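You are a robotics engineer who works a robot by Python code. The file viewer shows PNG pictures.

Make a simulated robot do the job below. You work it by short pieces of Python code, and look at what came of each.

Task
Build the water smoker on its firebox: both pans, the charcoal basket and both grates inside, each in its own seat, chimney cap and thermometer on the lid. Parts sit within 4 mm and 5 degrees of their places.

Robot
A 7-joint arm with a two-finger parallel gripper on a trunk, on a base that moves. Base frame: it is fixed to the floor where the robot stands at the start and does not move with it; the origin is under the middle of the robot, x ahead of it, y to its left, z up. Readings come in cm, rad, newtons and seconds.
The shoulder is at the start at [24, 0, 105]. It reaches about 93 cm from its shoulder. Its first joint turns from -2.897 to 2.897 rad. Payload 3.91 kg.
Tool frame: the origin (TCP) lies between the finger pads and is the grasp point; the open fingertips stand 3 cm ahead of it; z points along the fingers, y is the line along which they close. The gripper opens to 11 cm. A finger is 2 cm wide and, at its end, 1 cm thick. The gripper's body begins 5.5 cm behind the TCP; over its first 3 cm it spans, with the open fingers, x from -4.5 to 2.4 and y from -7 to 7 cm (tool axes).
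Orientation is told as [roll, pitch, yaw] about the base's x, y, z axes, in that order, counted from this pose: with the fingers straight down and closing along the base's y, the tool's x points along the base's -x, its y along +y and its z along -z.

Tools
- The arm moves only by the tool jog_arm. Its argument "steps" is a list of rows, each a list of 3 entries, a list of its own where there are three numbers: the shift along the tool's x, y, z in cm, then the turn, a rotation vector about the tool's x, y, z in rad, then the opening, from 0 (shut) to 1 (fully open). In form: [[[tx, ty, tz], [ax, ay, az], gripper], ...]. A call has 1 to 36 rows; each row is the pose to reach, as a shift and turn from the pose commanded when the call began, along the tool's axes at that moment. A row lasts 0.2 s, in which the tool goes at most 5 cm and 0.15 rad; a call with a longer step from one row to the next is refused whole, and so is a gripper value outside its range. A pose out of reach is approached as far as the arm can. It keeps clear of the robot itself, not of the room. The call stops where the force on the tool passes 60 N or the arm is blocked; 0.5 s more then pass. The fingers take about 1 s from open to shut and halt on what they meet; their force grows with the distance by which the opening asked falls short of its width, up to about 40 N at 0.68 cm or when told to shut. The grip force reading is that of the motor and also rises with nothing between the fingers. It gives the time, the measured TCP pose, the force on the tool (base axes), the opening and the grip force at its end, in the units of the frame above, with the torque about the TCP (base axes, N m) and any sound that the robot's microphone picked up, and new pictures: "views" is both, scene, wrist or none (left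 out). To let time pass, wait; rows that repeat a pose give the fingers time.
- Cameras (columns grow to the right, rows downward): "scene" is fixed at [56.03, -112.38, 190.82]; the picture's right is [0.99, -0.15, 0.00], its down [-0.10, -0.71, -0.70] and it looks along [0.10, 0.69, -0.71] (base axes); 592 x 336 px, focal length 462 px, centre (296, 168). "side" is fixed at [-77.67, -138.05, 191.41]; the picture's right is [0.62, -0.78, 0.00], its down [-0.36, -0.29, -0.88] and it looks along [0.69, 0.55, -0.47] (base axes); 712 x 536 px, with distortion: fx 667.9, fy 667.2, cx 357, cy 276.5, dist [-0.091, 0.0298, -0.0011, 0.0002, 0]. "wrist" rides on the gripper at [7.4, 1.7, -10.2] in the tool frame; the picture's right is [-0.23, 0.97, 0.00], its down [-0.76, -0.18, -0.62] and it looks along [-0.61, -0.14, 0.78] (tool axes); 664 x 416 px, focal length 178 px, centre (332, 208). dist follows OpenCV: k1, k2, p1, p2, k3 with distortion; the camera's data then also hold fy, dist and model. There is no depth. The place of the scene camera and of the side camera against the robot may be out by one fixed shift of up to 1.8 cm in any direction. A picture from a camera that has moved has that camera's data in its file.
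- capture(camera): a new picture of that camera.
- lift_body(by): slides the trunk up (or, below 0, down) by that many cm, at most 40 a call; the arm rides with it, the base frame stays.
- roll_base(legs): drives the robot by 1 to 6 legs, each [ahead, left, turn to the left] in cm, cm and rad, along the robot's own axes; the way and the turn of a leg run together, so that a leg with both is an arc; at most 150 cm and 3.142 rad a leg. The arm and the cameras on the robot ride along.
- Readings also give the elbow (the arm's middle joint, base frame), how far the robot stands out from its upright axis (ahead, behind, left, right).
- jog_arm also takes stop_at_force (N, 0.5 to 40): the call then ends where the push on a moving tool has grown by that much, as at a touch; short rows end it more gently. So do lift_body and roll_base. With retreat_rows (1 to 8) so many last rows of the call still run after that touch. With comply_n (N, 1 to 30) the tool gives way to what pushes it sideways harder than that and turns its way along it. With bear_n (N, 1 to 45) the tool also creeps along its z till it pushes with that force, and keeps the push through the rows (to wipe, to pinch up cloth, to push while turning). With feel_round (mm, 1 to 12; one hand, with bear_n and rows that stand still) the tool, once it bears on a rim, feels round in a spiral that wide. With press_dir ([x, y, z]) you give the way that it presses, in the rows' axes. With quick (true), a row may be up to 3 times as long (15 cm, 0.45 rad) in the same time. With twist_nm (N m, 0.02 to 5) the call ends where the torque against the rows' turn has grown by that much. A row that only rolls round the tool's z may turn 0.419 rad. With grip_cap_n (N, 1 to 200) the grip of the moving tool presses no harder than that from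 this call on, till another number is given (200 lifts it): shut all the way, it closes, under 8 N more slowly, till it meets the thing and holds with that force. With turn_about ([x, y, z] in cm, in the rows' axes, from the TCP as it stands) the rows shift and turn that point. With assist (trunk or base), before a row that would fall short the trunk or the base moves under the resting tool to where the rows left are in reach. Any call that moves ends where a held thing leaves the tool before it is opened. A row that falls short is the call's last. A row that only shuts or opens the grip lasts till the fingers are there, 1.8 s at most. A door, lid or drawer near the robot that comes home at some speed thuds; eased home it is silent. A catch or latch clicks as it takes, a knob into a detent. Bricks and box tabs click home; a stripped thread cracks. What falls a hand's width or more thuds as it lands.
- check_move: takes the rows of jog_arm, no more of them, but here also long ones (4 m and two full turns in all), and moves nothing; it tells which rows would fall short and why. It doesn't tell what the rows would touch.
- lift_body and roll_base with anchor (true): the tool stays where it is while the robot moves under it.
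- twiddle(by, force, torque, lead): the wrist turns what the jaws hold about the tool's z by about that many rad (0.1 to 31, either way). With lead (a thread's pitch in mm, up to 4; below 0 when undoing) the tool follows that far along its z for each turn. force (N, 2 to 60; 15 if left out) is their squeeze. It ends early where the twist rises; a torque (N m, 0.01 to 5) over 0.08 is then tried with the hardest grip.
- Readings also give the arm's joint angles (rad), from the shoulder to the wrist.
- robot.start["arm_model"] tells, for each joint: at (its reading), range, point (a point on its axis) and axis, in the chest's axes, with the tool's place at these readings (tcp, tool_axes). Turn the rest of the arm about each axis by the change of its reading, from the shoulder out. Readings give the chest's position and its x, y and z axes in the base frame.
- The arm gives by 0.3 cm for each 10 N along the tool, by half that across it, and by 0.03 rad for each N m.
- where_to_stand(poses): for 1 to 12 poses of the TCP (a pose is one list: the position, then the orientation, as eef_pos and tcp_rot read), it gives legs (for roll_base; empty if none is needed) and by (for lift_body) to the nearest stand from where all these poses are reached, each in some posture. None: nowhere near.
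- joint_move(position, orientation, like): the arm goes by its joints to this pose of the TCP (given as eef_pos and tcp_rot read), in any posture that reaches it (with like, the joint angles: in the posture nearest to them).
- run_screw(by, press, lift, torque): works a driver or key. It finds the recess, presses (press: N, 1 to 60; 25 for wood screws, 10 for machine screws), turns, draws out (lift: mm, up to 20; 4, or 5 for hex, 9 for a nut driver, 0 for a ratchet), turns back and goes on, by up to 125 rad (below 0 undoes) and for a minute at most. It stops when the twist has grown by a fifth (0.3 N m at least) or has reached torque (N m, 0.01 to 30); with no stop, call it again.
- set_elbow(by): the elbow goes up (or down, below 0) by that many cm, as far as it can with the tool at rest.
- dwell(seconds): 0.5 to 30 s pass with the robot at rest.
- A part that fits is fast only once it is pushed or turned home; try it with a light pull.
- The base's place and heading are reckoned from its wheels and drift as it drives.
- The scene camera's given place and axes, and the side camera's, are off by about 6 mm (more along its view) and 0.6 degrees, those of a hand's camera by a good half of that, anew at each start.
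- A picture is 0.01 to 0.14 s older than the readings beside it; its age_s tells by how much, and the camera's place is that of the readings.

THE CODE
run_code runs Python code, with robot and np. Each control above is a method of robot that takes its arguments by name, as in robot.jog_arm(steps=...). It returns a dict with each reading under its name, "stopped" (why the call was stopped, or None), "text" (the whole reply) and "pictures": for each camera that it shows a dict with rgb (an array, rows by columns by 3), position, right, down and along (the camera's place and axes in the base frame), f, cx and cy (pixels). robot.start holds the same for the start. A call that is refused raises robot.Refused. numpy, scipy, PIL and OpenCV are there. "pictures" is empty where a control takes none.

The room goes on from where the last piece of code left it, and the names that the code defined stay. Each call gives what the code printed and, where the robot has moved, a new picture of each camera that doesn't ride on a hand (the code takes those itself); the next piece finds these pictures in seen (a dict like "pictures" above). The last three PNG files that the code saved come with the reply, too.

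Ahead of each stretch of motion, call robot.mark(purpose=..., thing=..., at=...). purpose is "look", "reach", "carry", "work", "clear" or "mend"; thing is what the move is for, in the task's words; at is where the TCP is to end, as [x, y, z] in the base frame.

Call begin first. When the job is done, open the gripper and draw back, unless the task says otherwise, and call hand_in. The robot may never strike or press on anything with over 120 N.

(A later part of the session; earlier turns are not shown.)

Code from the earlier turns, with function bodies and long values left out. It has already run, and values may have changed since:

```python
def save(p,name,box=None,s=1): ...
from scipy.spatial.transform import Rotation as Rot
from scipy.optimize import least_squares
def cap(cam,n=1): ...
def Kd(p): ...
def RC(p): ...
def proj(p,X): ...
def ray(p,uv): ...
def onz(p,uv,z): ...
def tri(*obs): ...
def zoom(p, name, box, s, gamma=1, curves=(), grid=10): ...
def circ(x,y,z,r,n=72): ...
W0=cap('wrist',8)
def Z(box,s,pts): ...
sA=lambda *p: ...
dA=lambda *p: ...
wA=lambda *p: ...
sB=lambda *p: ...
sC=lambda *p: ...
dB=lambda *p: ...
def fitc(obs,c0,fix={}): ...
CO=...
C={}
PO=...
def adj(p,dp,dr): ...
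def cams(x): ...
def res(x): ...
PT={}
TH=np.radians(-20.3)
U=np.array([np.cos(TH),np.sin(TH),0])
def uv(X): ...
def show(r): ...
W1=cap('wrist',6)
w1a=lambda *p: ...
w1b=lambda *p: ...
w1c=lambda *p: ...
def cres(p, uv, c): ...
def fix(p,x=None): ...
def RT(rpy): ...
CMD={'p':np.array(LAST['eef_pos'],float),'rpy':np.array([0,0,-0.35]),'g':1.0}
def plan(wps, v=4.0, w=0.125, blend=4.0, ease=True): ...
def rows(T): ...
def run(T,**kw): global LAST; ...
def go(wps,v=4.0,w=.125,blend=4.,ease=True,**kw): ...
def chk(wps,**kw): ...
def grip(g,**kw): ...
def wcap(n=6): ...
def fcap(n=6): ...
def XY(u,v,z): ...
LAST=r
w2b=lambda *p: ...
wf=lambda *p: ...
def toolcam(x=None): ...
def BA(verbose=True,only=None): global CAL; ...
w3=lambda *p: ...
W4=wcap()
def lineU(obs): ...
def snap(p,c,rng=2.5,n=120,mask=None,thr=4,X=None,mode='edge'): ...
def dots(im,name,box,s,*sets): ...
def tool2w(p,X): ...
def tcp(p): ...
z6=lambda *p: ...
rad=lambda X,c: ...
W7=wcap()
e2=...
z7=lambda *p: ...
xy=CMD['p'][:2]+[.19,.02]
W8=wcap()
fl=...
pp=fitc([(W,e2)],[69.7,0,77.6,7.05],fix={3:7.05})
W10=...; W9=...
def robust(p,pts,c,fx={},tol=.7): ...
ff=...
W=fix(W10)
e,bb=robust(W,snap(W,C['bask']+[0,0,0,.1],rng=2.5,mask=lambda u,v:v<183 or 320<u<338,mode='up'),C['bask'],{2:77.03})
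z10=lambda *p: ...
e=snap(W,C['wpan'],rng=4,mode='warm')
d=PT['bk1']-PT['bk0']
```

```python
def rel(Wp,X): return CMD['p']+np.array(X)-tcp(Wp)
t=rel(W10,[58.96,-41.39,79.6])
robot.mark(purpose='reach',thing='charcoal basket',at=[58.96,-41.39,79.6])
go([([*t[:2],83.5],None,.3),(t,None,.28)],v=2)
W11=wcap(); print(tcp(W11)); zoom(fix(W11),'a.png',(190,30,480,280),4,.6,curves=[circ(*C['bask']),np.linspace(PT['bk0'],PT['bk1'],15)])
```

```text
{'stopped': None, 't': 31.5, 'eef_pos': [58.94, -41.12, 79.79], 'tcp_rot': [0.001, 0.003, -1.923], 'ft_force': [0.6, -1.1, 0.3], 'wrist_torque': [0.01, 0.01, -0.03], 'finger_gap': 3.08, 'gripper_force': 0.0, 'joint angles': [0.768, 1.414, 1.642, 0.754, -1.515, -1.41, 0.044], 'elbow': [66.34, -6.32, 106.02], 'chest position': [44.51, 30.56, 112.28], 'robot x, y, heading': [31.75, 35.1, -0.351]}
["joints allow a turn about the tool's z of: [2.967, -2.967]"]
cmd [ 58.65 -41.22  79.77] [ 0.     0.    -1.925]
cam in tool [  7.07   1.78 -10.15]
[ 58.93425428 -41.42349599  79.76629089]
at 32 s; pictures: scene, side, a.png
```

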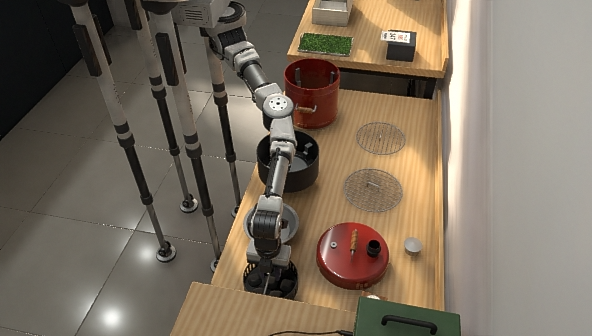

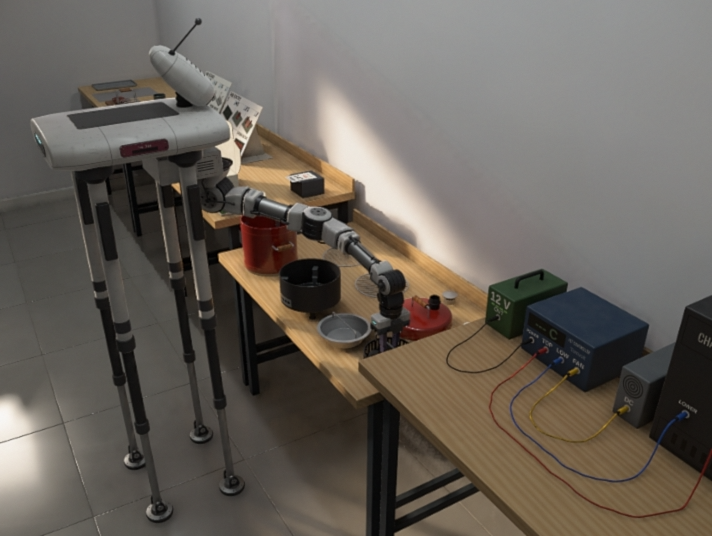

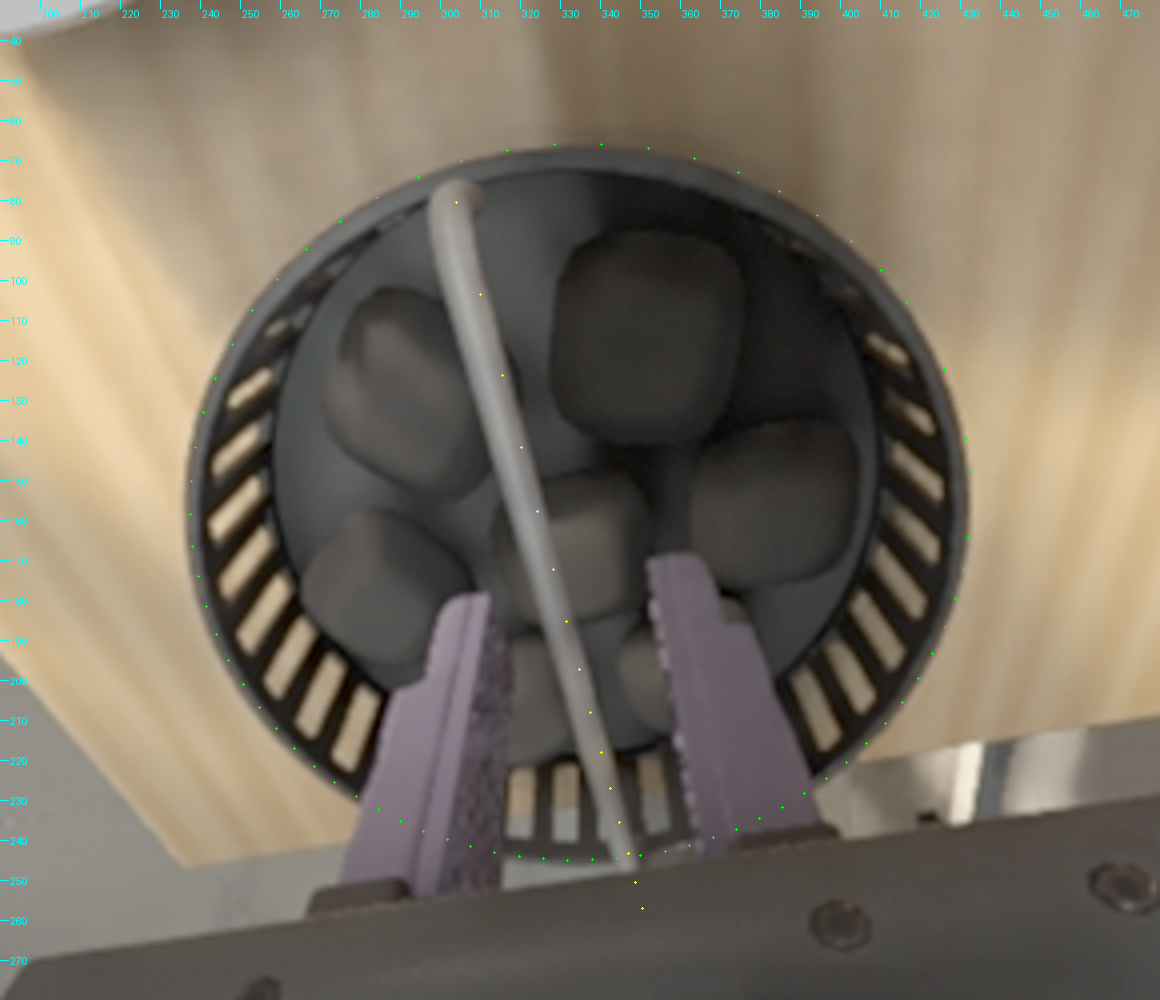

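```python
def tcirc(c,n=120):
    # x,y,z,r,tilt about x,tilt about y
    return (circ(0,0,0,c[3],n))@Rot.from_rotvec([c[4],c[5],0]).as_matrix().T+np.array(c[:3])
def fitt(p,pts,c):
    def res(x):
        R=Rot.from_rotvec([x[3],x[4],0]).inv(); q=adj(p,0,R.as_rotvec()); q['position']=R.apply(p['position']-x[:3])
        return cres(q,pts,[0,0,0,c[3]])
    r=least_squares(res,[*c[:3],0,0],loss='soft_l1',f_scale=.4); return r.x.round(3),round(float(np.sqrt(np.mean(r.fun**2))),2)
mk=lambda u,v:v<222 and not(275<u<395 and v>150)
e,b0=robust(fix(W11),snap(fix(W11),C['bask'],rng=3,mask=mk,mode='up'),C['bask'],{3:7.72}); print('table',b0,fitt(fix(W11),e,b0[0]),b0[0][:3]-tcp(W11))
grip(0)
if .15<LAST['finger_gap']<1:
    FC=np.array([69.8,.2]); t=rel(W11,[*FC,95.3])
    robot.mark(purpose='carry',thing='charcoal basket',at=[69.8,.2,87.])
    go([([*CMD['p'][:2],88],None,None),(XY(2.5,-26,96.5),None,None),([*t[:2],97],None,None),(t,None,None)],v=3.2,blend=[4,6,2])
    W12=wcap(); W=fix(W12); print(tcp(W12))
    pc=np.r_[b0[0][:3]-tcp(W11)+tcp(W12),7.72]
    zoom(W,'a.png',(200,0,470,260),4,.6,curves=[circ(*pc),circ(69.8,.15,85.82,10.47)])
```

```text
table (array([ 58.84, -41.41,  77.16,   7.72]), 0.11) (array([ 5.8838e+01, -4.1405e+01,  7.7164e+01, -3.0000e-03,  0.0000e+00]), 0.1) [-0.09425428  0.01349599 -2.60629089]
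{'stopped': None, 't': 32.3, 'eef_pos': [58.92, -41.12, 79.79], 'tcp_rot': [0.001, 0.003, -1.923], 'ft_force': [-1.1, -0.7, -0.6], 'wrist_torque': [0.04, 0.01, 0.02], 'finger_gap': 0.44, 'gripper_force': 39.5, 'joint angles': [0.768, 1.414, 1.642, 0.752, -1.517, -1.41, 0.044], 'elbow': [66.28, -6.46, 106.27], 'chest position': [44.5, 30.56, 112.28], 'robot x, y, heading': [31.75, 35.1, -0.351]}
['mean force: [-0.31, 0.07, 0.0]', "joints allow a turn about the tool's z of: [2.967, -2.967]"]
cmd [ 58.65 -41.22  79.77] [ 0.     0.    -1.925]
{'stopped': None, 't': 36.7, 'eef_pos': [69.57, 0.46, 95.29], 'tcp_rot': [0.001, 0.0, -1.925], 'ft_force': [0.7, 0.7, -5.1], 'wrist_torque': [0.02, -0.01, 0.02], 'finger_gap': 0.44, 'gripper_force': 40.3, 'joint angles': [-0.538, 1.599, 1.452, 2.449, -1.679, -1.625, -0.34], 'elbow': [90.16, 30.23, 113.36], 'chest position': [44.47, 30.45, 112.14], 'robot x, y, heading': [31.75, 35.1, -0.351]}
["joints allow a turn about the tool's z of: [3.316, -2.618]"]
cmd [69.51  0.41 95.31] [ 0.     0.    -1.925]
cam in tool [  7.26   1.88 -10.16]
[69.72106008  0.29605634 95.27832509]
at 37 s; pictures: scene, side, a.png
```

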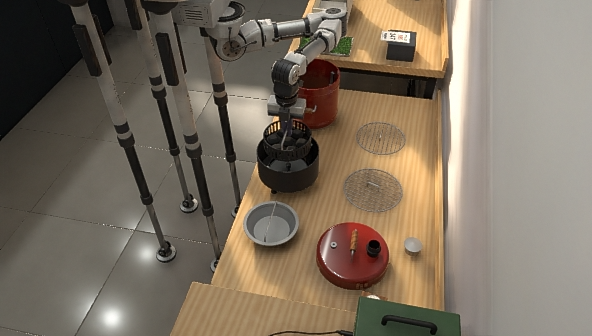

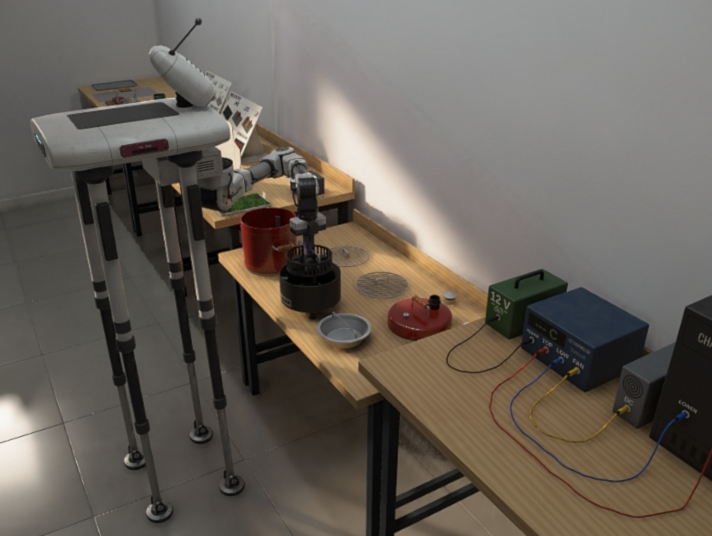

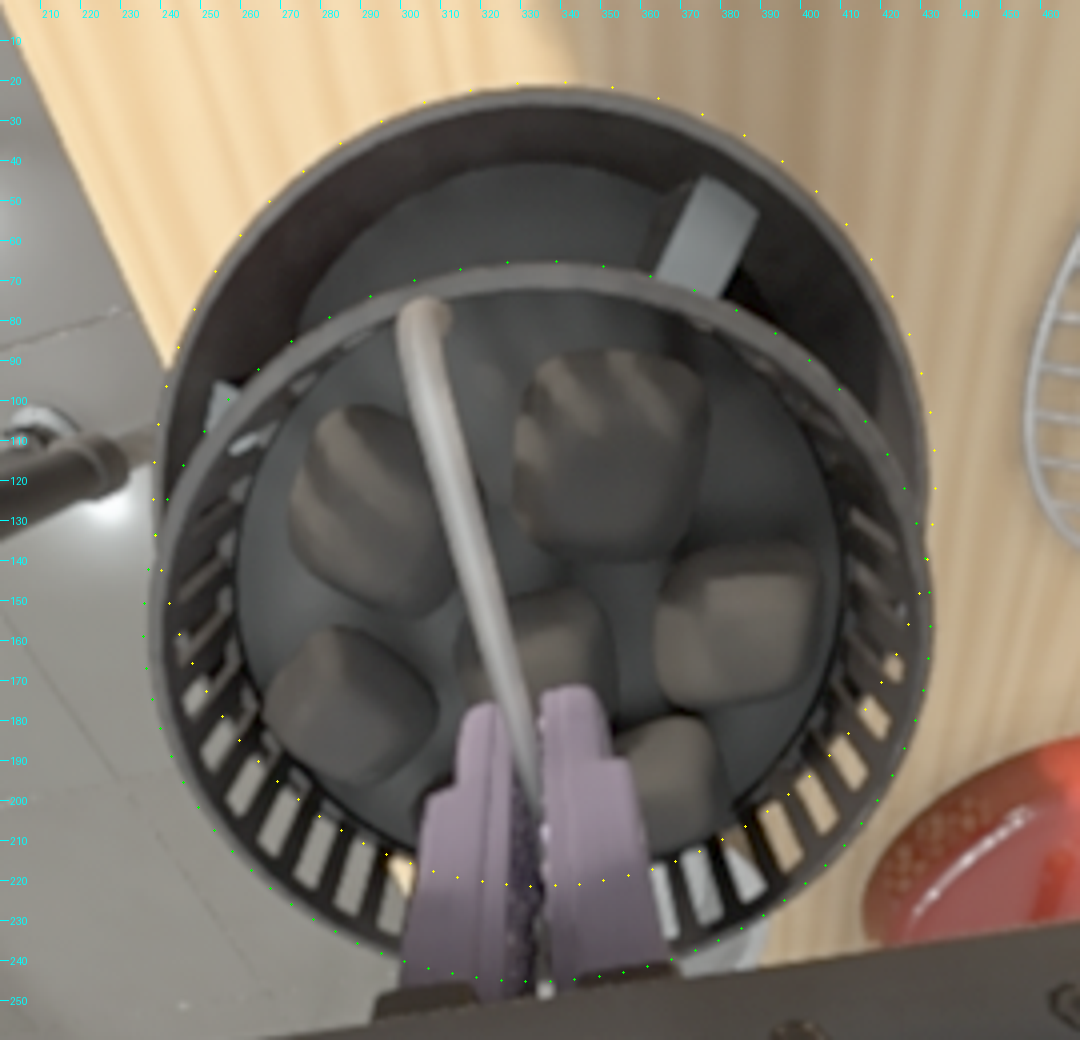

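```python
e,ff=robust(W,snap(W,[69.8,.15,85.82,10.42],rng=2.5,mask=lambda u,v:v<88 or (u>400 and v<125),mode='up'),[69.8,.15,85.82,10.42],{2:85.82}); print('fire',ff)
e,bb=robust(W,snap(W,pc,rng=2.5,mask=lambda u,v:v<235 and not(295<u<392 and v>150),mode='edge'),pc,{3:7.72}); bt=fitt(W,e,bb[0]); print('bask',bb,bt)
d=(ff[0][:2]+[-.02,.05])-bb[0][:2]; print(d)
if np.linalg.norm(d)<.5:
    xy=CMD['p'][:2]+d
    go([([*xy,93],None,None),([*xy,90.9],None,None)],v=2,blend=1)
    W13=wcap(); W=fix(W13); print(tcp(W13))
    e,ff=robust(W,snap(W,[69.8,.15,85.82,10.42],rng=2.5,mask=lambda u,v:v<75 or (u>400 and v<175) or 140<v<175 and u<240,mode='up'),[69.8,.15,85.82,10.42],{2:85.82}); print('fire',ff)
    pc=np.r_[bb[0][:3]-tcp(W12)+tcp(W13),7.72];print(pc)
    zoom(W,'a.png',(200,0,470,260),4,.6,curves=[circ(*pc),circ(*ff[0])])
    d=(ff[0][:2]+[-.02,.05])-pc[:2]; print(d); xy=CMD['p'][:2]+d
    go([([*xy,90.5],None,None),([*xy,86.4],None,None)],v=.45,blend=.2,stop_at_force=7)
    W14=wcap(); W=fix(W14); print(tcp(W14)); zoom(W,'b.png',(150,0,520,280),3.5,.6)
```

```text
fire (array([69.73,  0.21, 85.82, 10.42]), 0.08)
bask (array([69.68,  0.26, 92.73,  7.72]), 0.22) (array([ 6.9685e+01,  2.5700e-01,  9.2724e+01, -2.0000e-03,  2.0000e-03]), 0.21)
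[0.03 0.  ]
{'stopped': None, 't': 37.9, 'eef_pos': [69.62, 0.53, 91.03], 'tcp_rot': [0.001, 0.0, -1.925], 'ft_force': [-0.6, -0.3, -4.5], 'wrist_torque': [0.01, -0.01, -0.01], 'finger_gap': 0.44, 'gripper_force': 40.0, 'joint angles': [-0.543, 1.545, 1.581, 2.454, -1.546, -1.585, -0.337], 'elbow': [90.23, 30.78, 110.9], 'chest position': [44.48, 30.44, 112.14], 'robot x, y, heading': [31.75, 35.1, -0.351]}
["joints allow a turn about the tool's z of: [3.316, -2.618]"]
cmd [69.54  0.41 90.9 ] [ 0.     0.    -1.925]
cam in tool [  7.25   1.91 -10.04]
[69.80106008  0.34605634 90.89832509]
fire (array([69.76,  0.29, 85.82, 10.41]), 0.11)
[69.76  0.31 88.35  7.72]
[-0.02  0.03]
RESYNC
{'stopped': "stopped in row 12: the force on the tool changed by as much as was asked; the commanded pose now lies on the row's line, as far along as the tool got", 't': 40.8, 'eef_pos': [69.8, 0.57, 87.34], 'tcp_rot': [0.001, 0.0, -1.925], 'ft_force': [0.7, 0.0, -3.4], 'wrist_torque': [-0.1, 0.0, 0.03], 'finger_gap': 0.44, 'gripper_force': 39.9, 'joint angles': [-0.545, 1.51, 1.696, 2.447, -1.436, -1.538, -0.333], 'elbow': [89.88, 30.62, 109.89], 'chest position': [44.64, 30.55, 112.14], 'robot x, y, heading': [31.75, 35.1, -0.351]}
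["joints allow a turn about the tool's z of: [3.316, -2.793]", "stopped in row 12: the force on the tool changed by as much as was asked; the commanded pose now lies on the row's line, as far along as the tool got"]
cmd [69.8   0.57 87.34] [ 0.     0.    -1.925]
cam in tool [  7.16   1.7  -10.24]
[69.75106008  0.37605634 87.40832509]
at 41 s; pictures: scene, side, a.png, b.png
```

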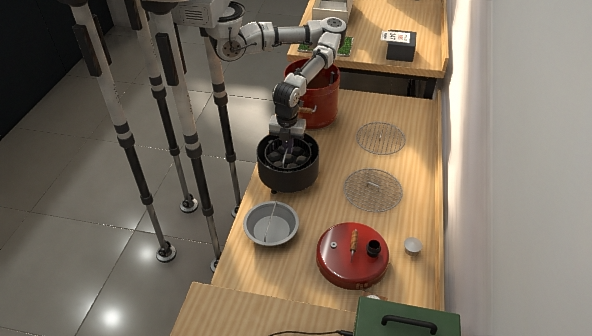

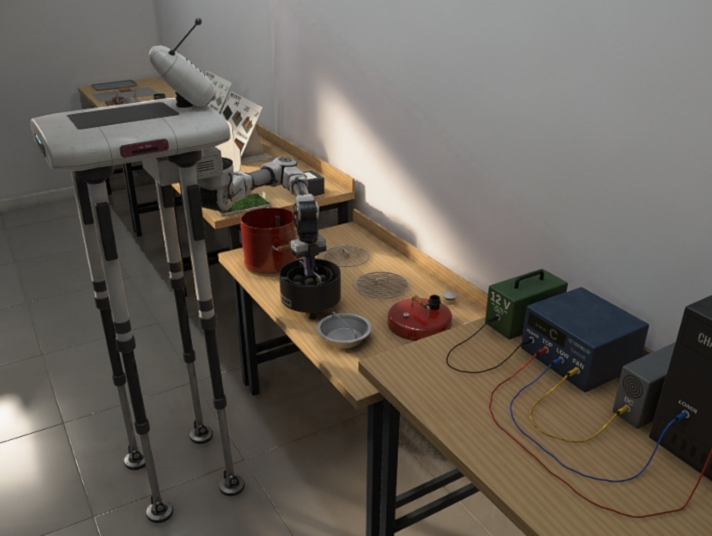

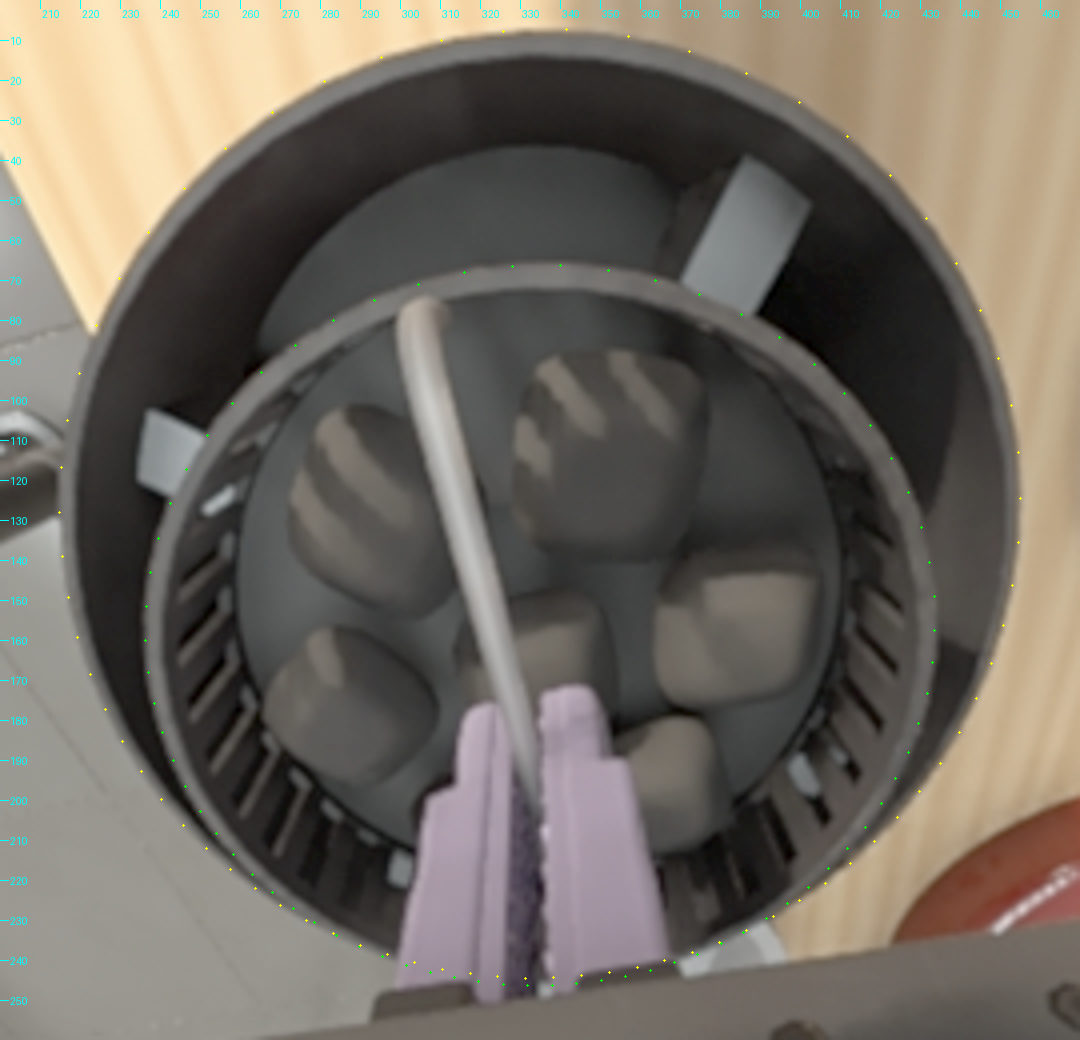

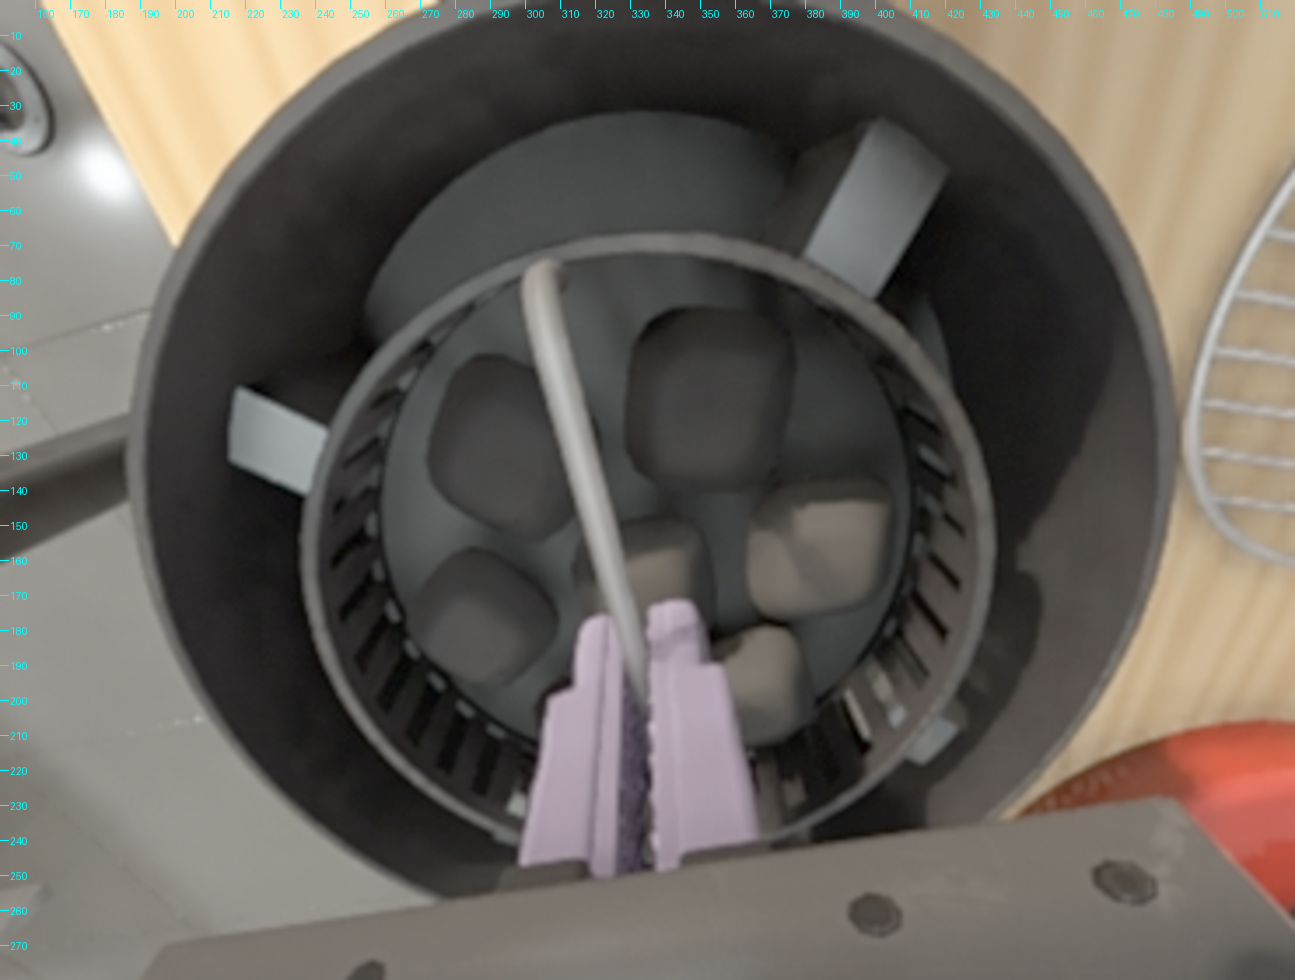

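```python
robot.mark(purpose='clear',thing='charcoal basket',at=[69.8,.5,94.])
run(np.array([np.r_[CMD['p']-[0,0,.12],CMD['rpy'],0],np.r_[CMD['p']-[0,0,.12],CMD['rpy'],.3]]))
go([([*CMD['p'][:2],94],None,None)],v=4)
W15=wcap(); W=fix(W15)
e,ff=robust(W,snap(W,[69.8,.25,85.82,10.42],rng=2.5,mask=lambda u,v:v<75 or (u>400 and v<195) or 140<v<195 and u<260,mode='up'),[69.8,.15,85.82,10.42],{2:85.82}); print('fire',ff)
e,bb=robust(W,snap(W,[69.8,.25,84.6,7.72],rng=2.5,mask=lambda u,v:v<165,mode='down'),[69.8,.25,84.6,7.72],{3:7.72}); print('bask',bb,fitt(W,e,bb[0]))
zoom(W,'a.png',(200,0,470,260),4,.6,curves=[circ(*bb[0]),circ(*ff[0])])
BASK=bb[0];FIRE=ff[0]
g=C['barrel'][:3]+10.3*U
robot.mark(purpose='reach',thing='barrel',at=[float(g[0]),float(g[1]),98.])
go([(XY(5,12,100),None,.36),([*g[:2],100.5],None,.4),([*g[:2],98],None,.4)],blend=[6,2.5])
W16=wcap(); zoom(fix(W16),'b.png',(0,0,664,330),2.2,.7,grid=50,curves=[circ(*C['barrel'])])
```

```text
{'stopped': None, 't': 41.8, 'eef_pos': [69.71, 0.59, 87.26], 'tcp_rot': [0.001, 0.0, -1.925], 'ft_force': [0.4, 0.3, 0.1], 'wrist_torque': [0.0, 0.0, -0.03], 'finger_gap': 3.36, 'gripper_force': 0.1, 'joint angles': [-0.545, 1.508, 1.7, 2.445, -1.433, -1.538, -0.333], 'elbow': [89.9, 30.38, 109.5], 'chest position': [44.63, 30.56, 112.14], 'robot x, y, heading': [31.75, 35.1, -0.351]}
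["joints allow a turn about the tool's z of: [3.316, -2.793]"]
cmd [69.8   0.57 87.22] [ 0.     0.    -1.925]
{'stopped': None, 't': 43.0, 'eef_pos': [69.58, 0.69, 94.13], 'tcp_rot': [0.001, 0.0, -1.925], 'ft_force': [0.6, -0.4, -1.0], 'wrist_torque': [0.02, -0.02, -0.01], 'finger_gap': 3.36, 'gripper_force': 0.0, 'joint angles': [-0.543, 1.573, 1.487, 2.459, -1.637, -1.621, -0.342], 'elbow': [90.17, 30.48, 112.32], 'chest position': [44.63, 30.56, 112.14], 'robot x, y, heading': [31.75, 35.1, -0.351]}
["joints allow a turn about the tool's z of: [3.316, -2.618]"]
cmd [69.8   0.57 94.  ] [ 0.     0.    -1.925]
cam in tool [  7.36   1.68 -10.16]
fire (array([69.69,  0.34, 85.82, 10.44]), 0.1)
bask (array([69.73,  0.42, 84.84,  7.72]), 0.23) (array([ 6.9739e+01,  4.1800e-01,  8.4785e+01, -9.0000e-03, -2.0000e-03]), 0.22)
{'stopped': None, 't': 46.1, 'eef_pos': [93.25, 30.27, 97.91], 'tcp_rot': [-0.003, -0.004, -1.927], 'ft_force': [0.7, 0.4, 0.1], 'wrist_torque': [0.0, -0.02, -0.04], 'finger_gap': 4.34, 'gripper_force': 0.1, 'joint angles': [-1.511, 1.592, 1.405, 2.164, -1.686, -1.696, 0.916], 'elbow': [71.29, 58.8, 113.69], 'chest position': [44.55, 30.45, 112.36], 'robot x, y, heading': [31.75, 35.1, -0.351]}
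["joints allow a turn about the tool's z of: [2.094, -3.84]"]
cmd [93.31 30.2  98.  ] [ 0.     0.    -1.925]
cam in tool [  7.34   1.74 -10.19]
at 46 s; pictures: scene, side, a.png, b.png
```

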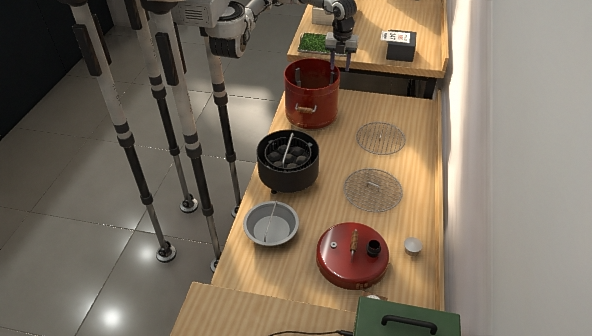

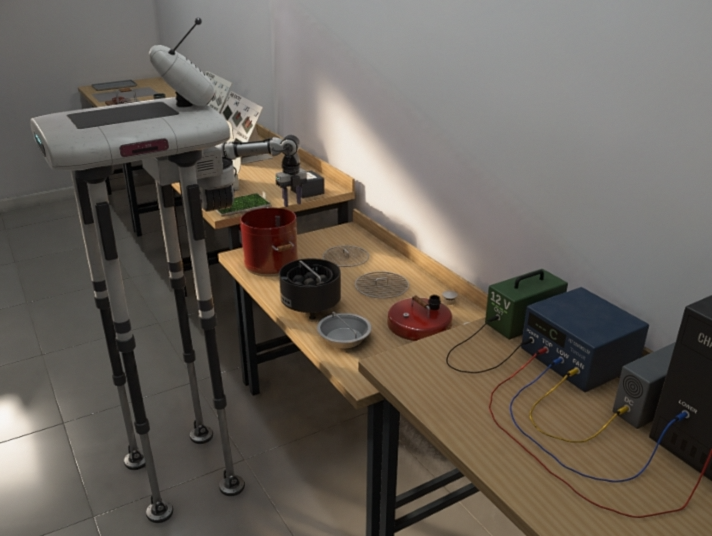

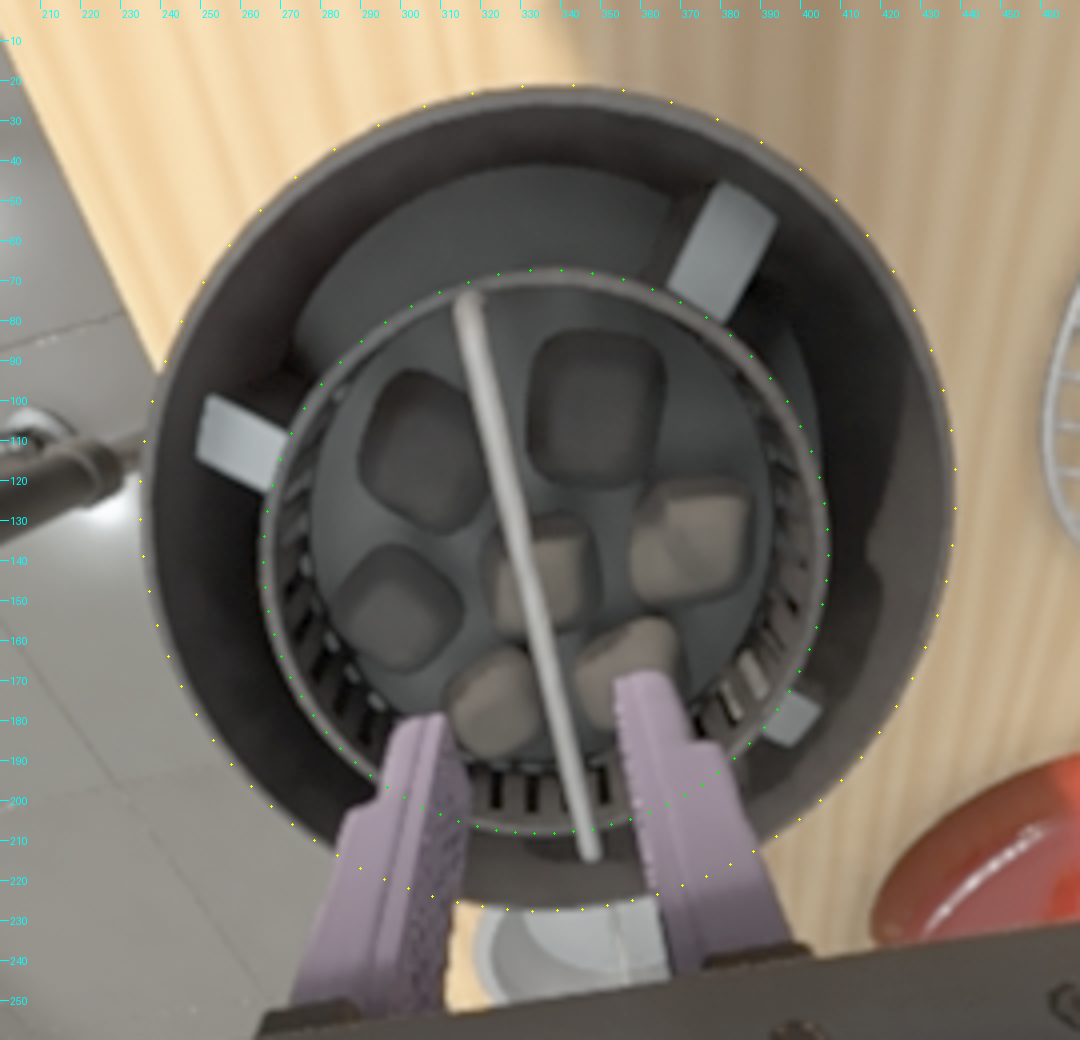

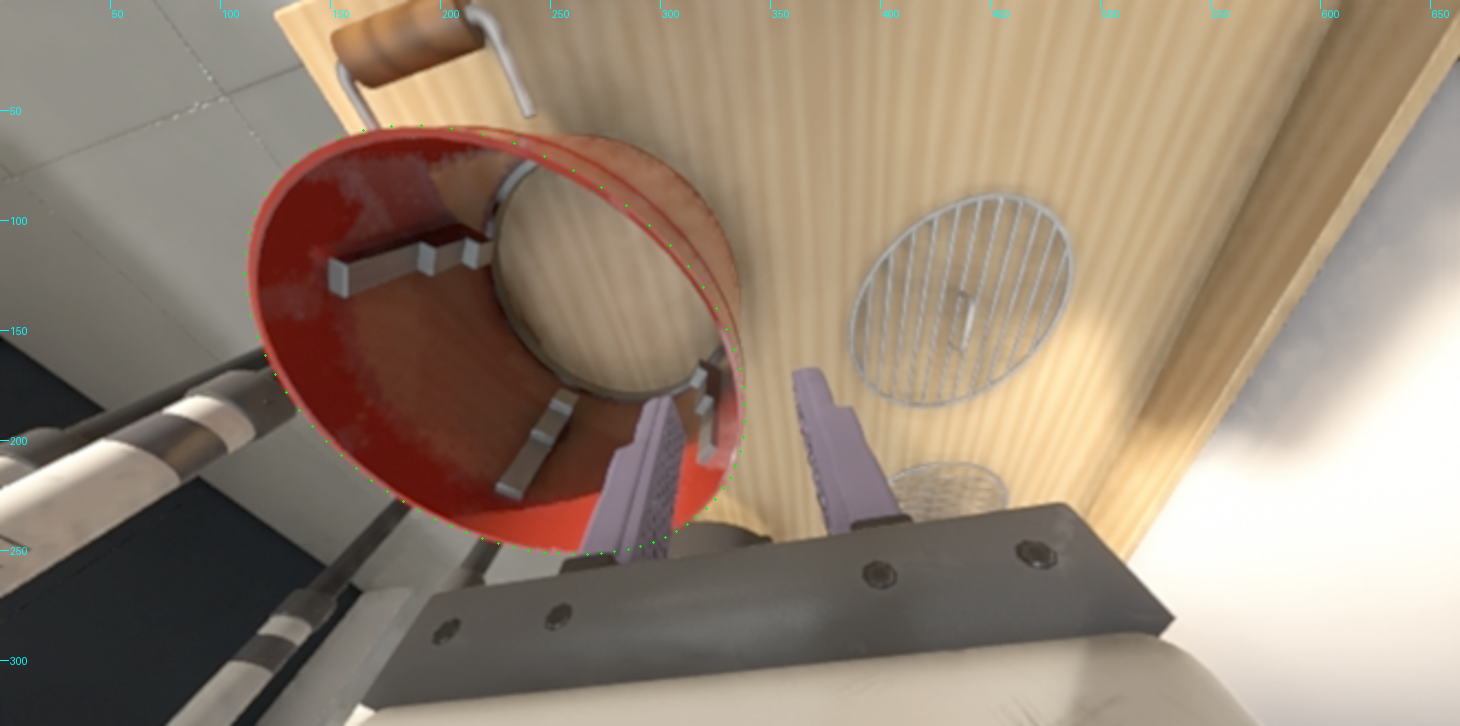

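```python
W=fix(W16)
e,br=robust(W,snap(W,C['barrel'],rng=2.5,mask=lambda u,v:not(262<u<312 and v>200) and not(u>205 and v<165),mode='edge'),C['barrel'],{3:10.44}); print('barrel',br,fitt(W,e,br[0]))
CO['barrel'].append((W16,e))
e1,_=robust(fix(W1),snap(fix(W1),C['barrel'],rng=2.5,mode='edge'),C['barrel'],{3:10.44}); print(_);CO['barrel'][2]=(W1,e1)
e3,gg=robust(W,snap(W,C['g1'],rng=4,mode='ridge'),C['g1'],{2:72.72}); print('g1',gg); CO['g1'].append((W16,e3))
e4,gg=robust(fix(W4),snap(fix(W4),C['g1'],rng=5,mode='ridge'),C['g1'],{2:72.72}); print('g1',gg); CO['g1'].append((W4,e4))
box=(100,45,345,260); dots(zoom(W,'a.png',box,5.5,.7),'a.png',box,5.5,e)
box=(375,80,500,195); dots(zoom(W,'b.png',box,8,.9),'b.png',box,8,e3)
zoom(W4,'c.png',(80,160,180,220),10,.9)
```

```text
barrel (array([83.63, 33.8 , 92.24, 10.44]), 0.21) (array([ 8.3644e+01,  3.3778e+01,  9.2238e+01,  5.0000e-03, -2.0000e-03]), 0.14)
(array([83.65, 33.8 , 92.36, 10.44]), 0.14)
g1 (array([107.42,  15.49,  72.72,   9.1 ]), 0.2)
g1 (array([107.48,  15.44,  72.72,   9.12]), 0.15)
at 46 s; pictures: a.png, b.png, c.png
```

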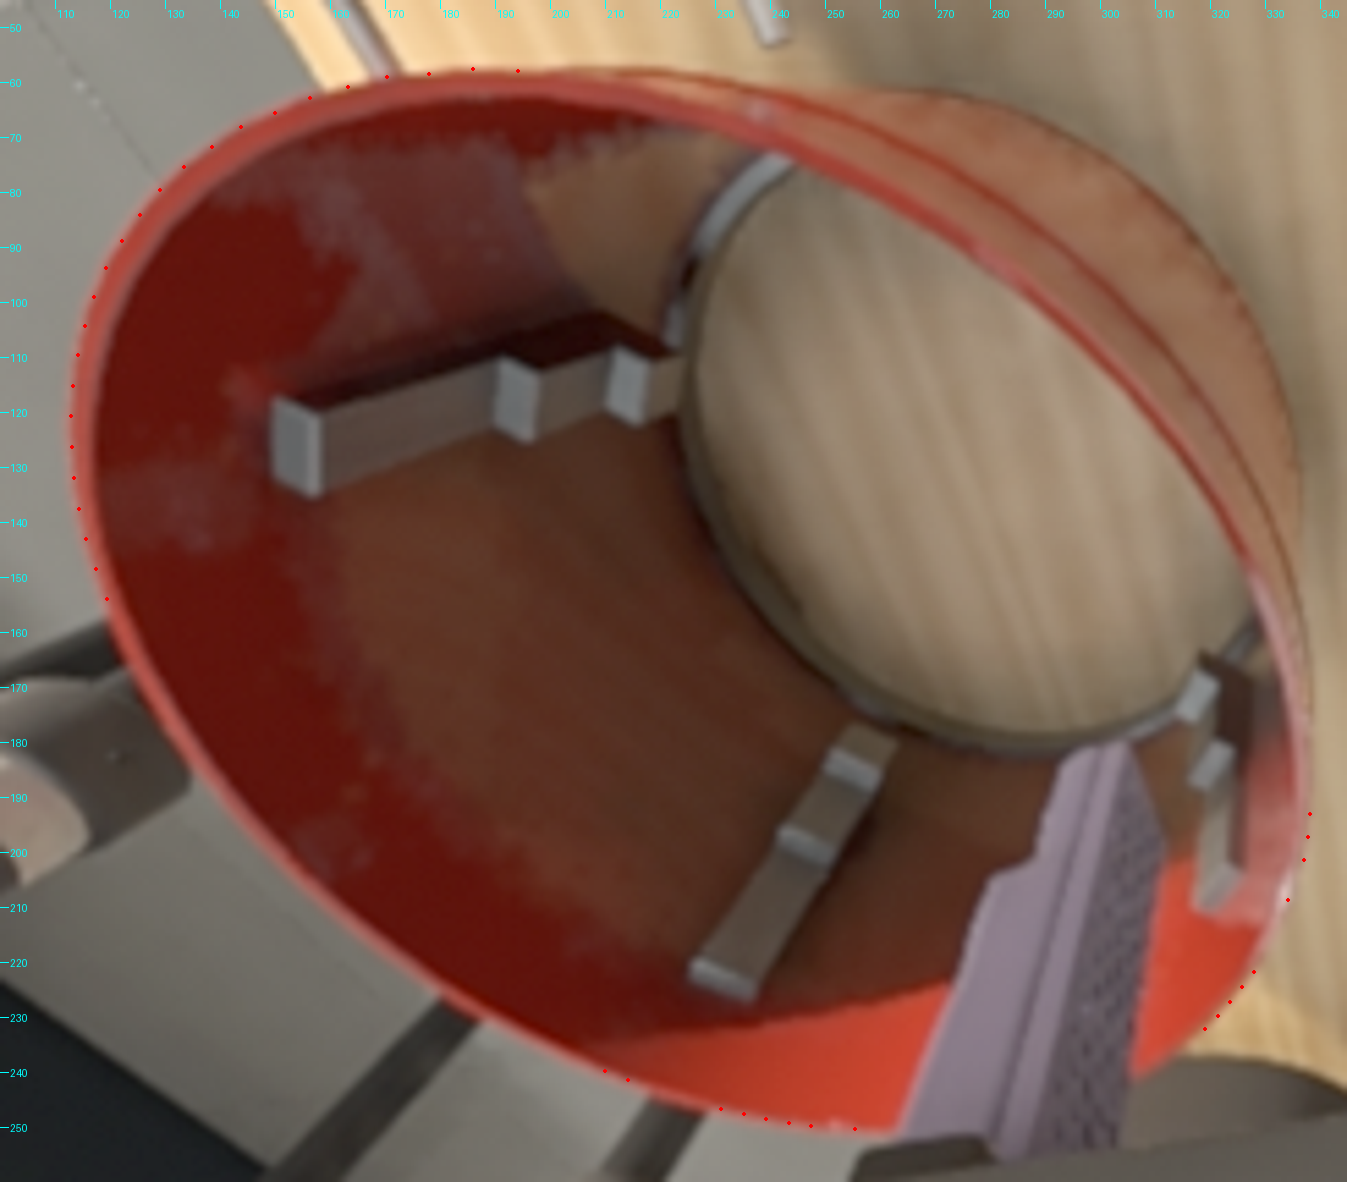

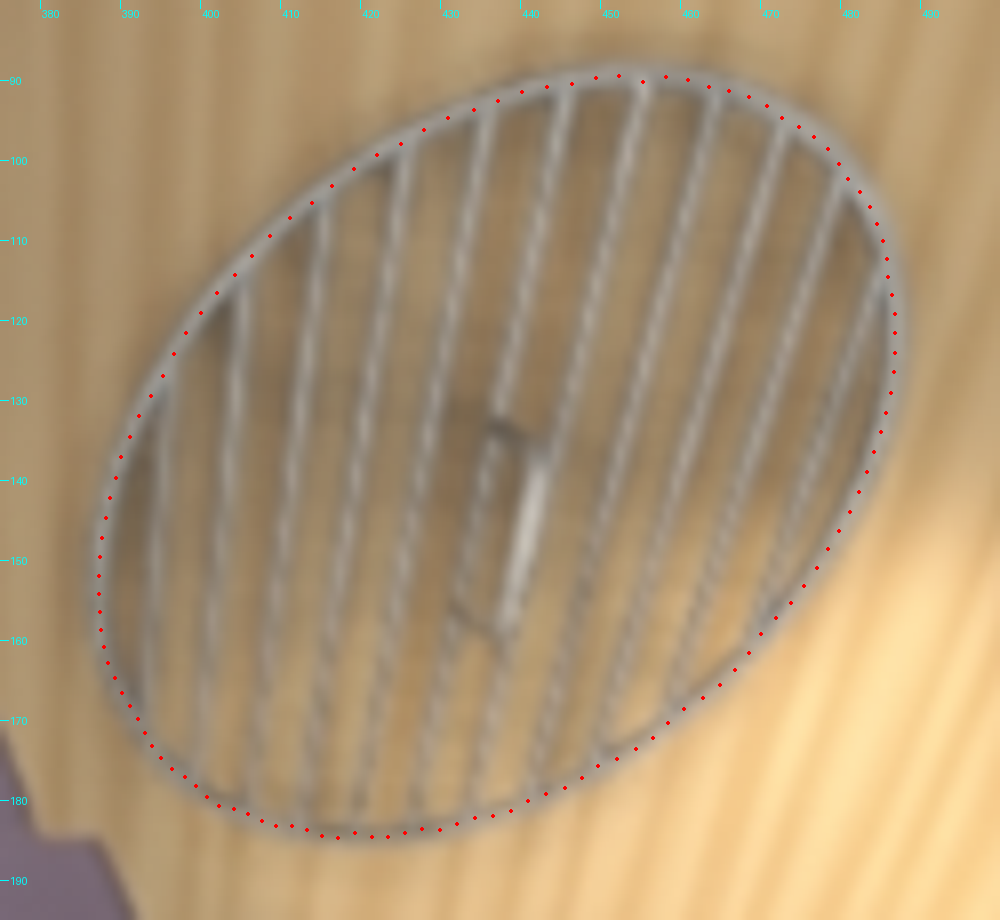

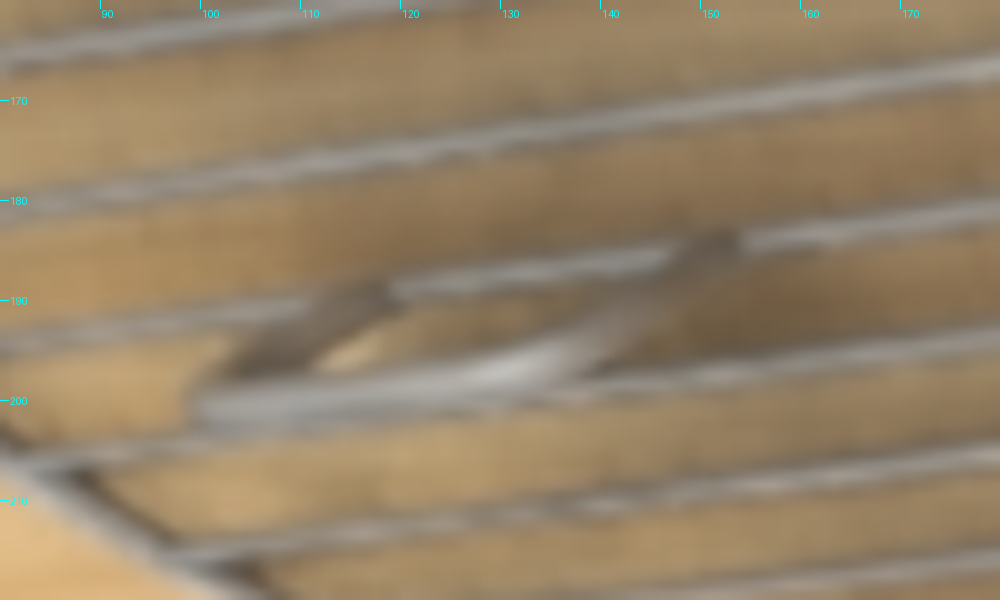

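```python
z16=lambda *p:Z((100,45),5.5,p)
BC=np.array([83.64,33.8,0])
# model: bracket k at angle a0+k*90deg, half width w; steps (z_i, r_i inner)
def bp(x,k,i,side,outer=False):
    a=x[0]+k*np.pi/2; e=np.array([np.cos(a),np.sin(a),0]);t=np.array([-np.sin(a),np.cos(a),0])
    r=(x[8] if i==0 else x[5+i-1]) if outer else x[5+i]
    return BC+e*r+t*side*x[1]+[0,0,x[2+i]]
ob=[]
for (k,i,s,o),q in {(1,0,-1,0):(322,408),(1,0,1,0):(320,497),(1,0,-1,1):(274,393),(1,0,1,1):(270,478),(1,1,-1,0):(541,369),(1,1,1,0):(533,442),(1,1,-1,1):(500,355),(1,1,1,1):(493,427),(1,2,-1,0):(651,359),(1,2,1,0):(643,428),(1,2,-1,1):(614,344),(1,2,1,1):(604,410),
  (2,0,-1,0):(698,957),(2,0,1,0):(761,984),(2,1,-1,0):(790,823),(2,1,1,0):(837,848),(2,2,-1,0):(838,747),(2,2,1,0):(885,771)}.items(): ob.append((W,k,i,s,o,z16(q)[0]))
for (k,i,s,o),q in {(-1,0,-1,0):(636,678),(-1,0,1,0):(695,713),(-1,1,-1,0):(717,606),(-1,1,1,0):(771,635),(-1,2,-1,0):(763,559),(-1,2,1,0):(813,589),(0,2,-1,0):(1105,513),(0,2,1,0):(1130,463),(0,1,-1,0):(1125,541),(0,1,1,0):(1153,488),(0,0,-1,0):(1143,601),(0,0,1,0):(1178,539),(2,2,1,0):(583,135),(2,2,-1,0):(592,62)}.items(): ob.append((fix(W1),k,i,s,o,w1a(q)[0]))
r=least_squares(lambda x:np.concatenate([proj(p,bp(x,k,i,s,o))[0]-q for p,k,i,s,o,q in ob]),[TH+np.pi/4,.8,89,83,79,9.4,8.8,8.2,10.1],loss='soft_l1')
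BRK=r.x;print(BRK.round(2),np.degrees(BRK[0]-TH),np.abs(r.fun).mean())
col=fitc([(W,z16((697,380),(705,470),(750,575),(830,660),(930,712),(1030,733),(1110,728),(1165,705),(710,290),(745,215))),(fix(W1),w1a((637,130),(645,260),(690,420),(770,535),(900,608),(1000,612)))],[83.6,33.8,72.5,9.5]);print('collar bottom inner',col)
print('collar top mid',fitc([(W,z16((705,235),(735,195),(775,162),(675,325),(1240,640))),(fix(W1),w1a((610,220),(640,360),(720,500),(860,610),(960,627),(1060,604),(1190,430),(1209,280),(1190,150),(1150,55)))],[83.6,33.8,75,9.7]))
print('outer bottom',fitc([(W,z16((940,90),(1040,115),(1150,190),(1230,280),(1285,400)))],[83.64,33.8,73.5,10.5],fix={0:83.64,1:33.8}))
g=BC+10.27*U+[0,0,89.5]; t=rel(W16,g); print(t,CMD['p'])
robot.mark(purpose='reach',thing='barrel',at=[float(a) for a in g])
go([([*t[:2],95.5],None,.33),(t,None,.28)],v=2.2,blend=1)
W17=wcap(); print(tcp(W17),g); zoom(fix(W17),'a.png',(0,0,664,330),2.2,.7,grid=50,curves=[circ(*br[0]),circ(*col[0])])
```

```text
[ 0.44  0.85 88.67 83.18 79.71  9.58  8.89  8.11 10.27] 45.281386051656796 0.455112172500859
collar bottom inner (array([83.85, 33.84, 73.73,  9.46]), 0.62)
collar top mid (array([83.69, 33.79, 73.86, 10.  ]), 0.34)
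outer bottom (array([83.64, 33.8 , 75.67, 10.54]), 0.27)
[93.28829251 30.20561412 89.565393  ] [93.31231531 30.19908158 98.        ]
{'stopped': None, 't': 47.6, 'eef_pos': [93.16, 30.19, 89.69], 'tcp_rot': [0.004, -0.002, -1.928], 'ft_force': [0.2, 0.9, -0.7], 'wrist_torque': [0.0, -0.01, 0.03], 'finger_gap': 3.12, 'gripper_force': 0.1, 'joint angles': [-1.531, 1.494, 1.593, 2.185, -1.496, -1.59, 0.922], 'elbow': [70.84, 58.98, 109.63], 'chest position': [44.52, 30.48, 112.24], 'robot x, y, heading': [31.75, 35.1, -0.351]}
["joints allow a turn about the tool's z of: [2.094, -4.014]"]
cmd [93.29 30.21 89.57] [ 0.     0.    -1.925]
cam in tool [  7.4    1.73 -10.01]
[93.22359118 30.2087145  89.52810172] [93.27211936 30.23697086 89.5       ]
at 48 s; pictures: scene, side, a.png
```

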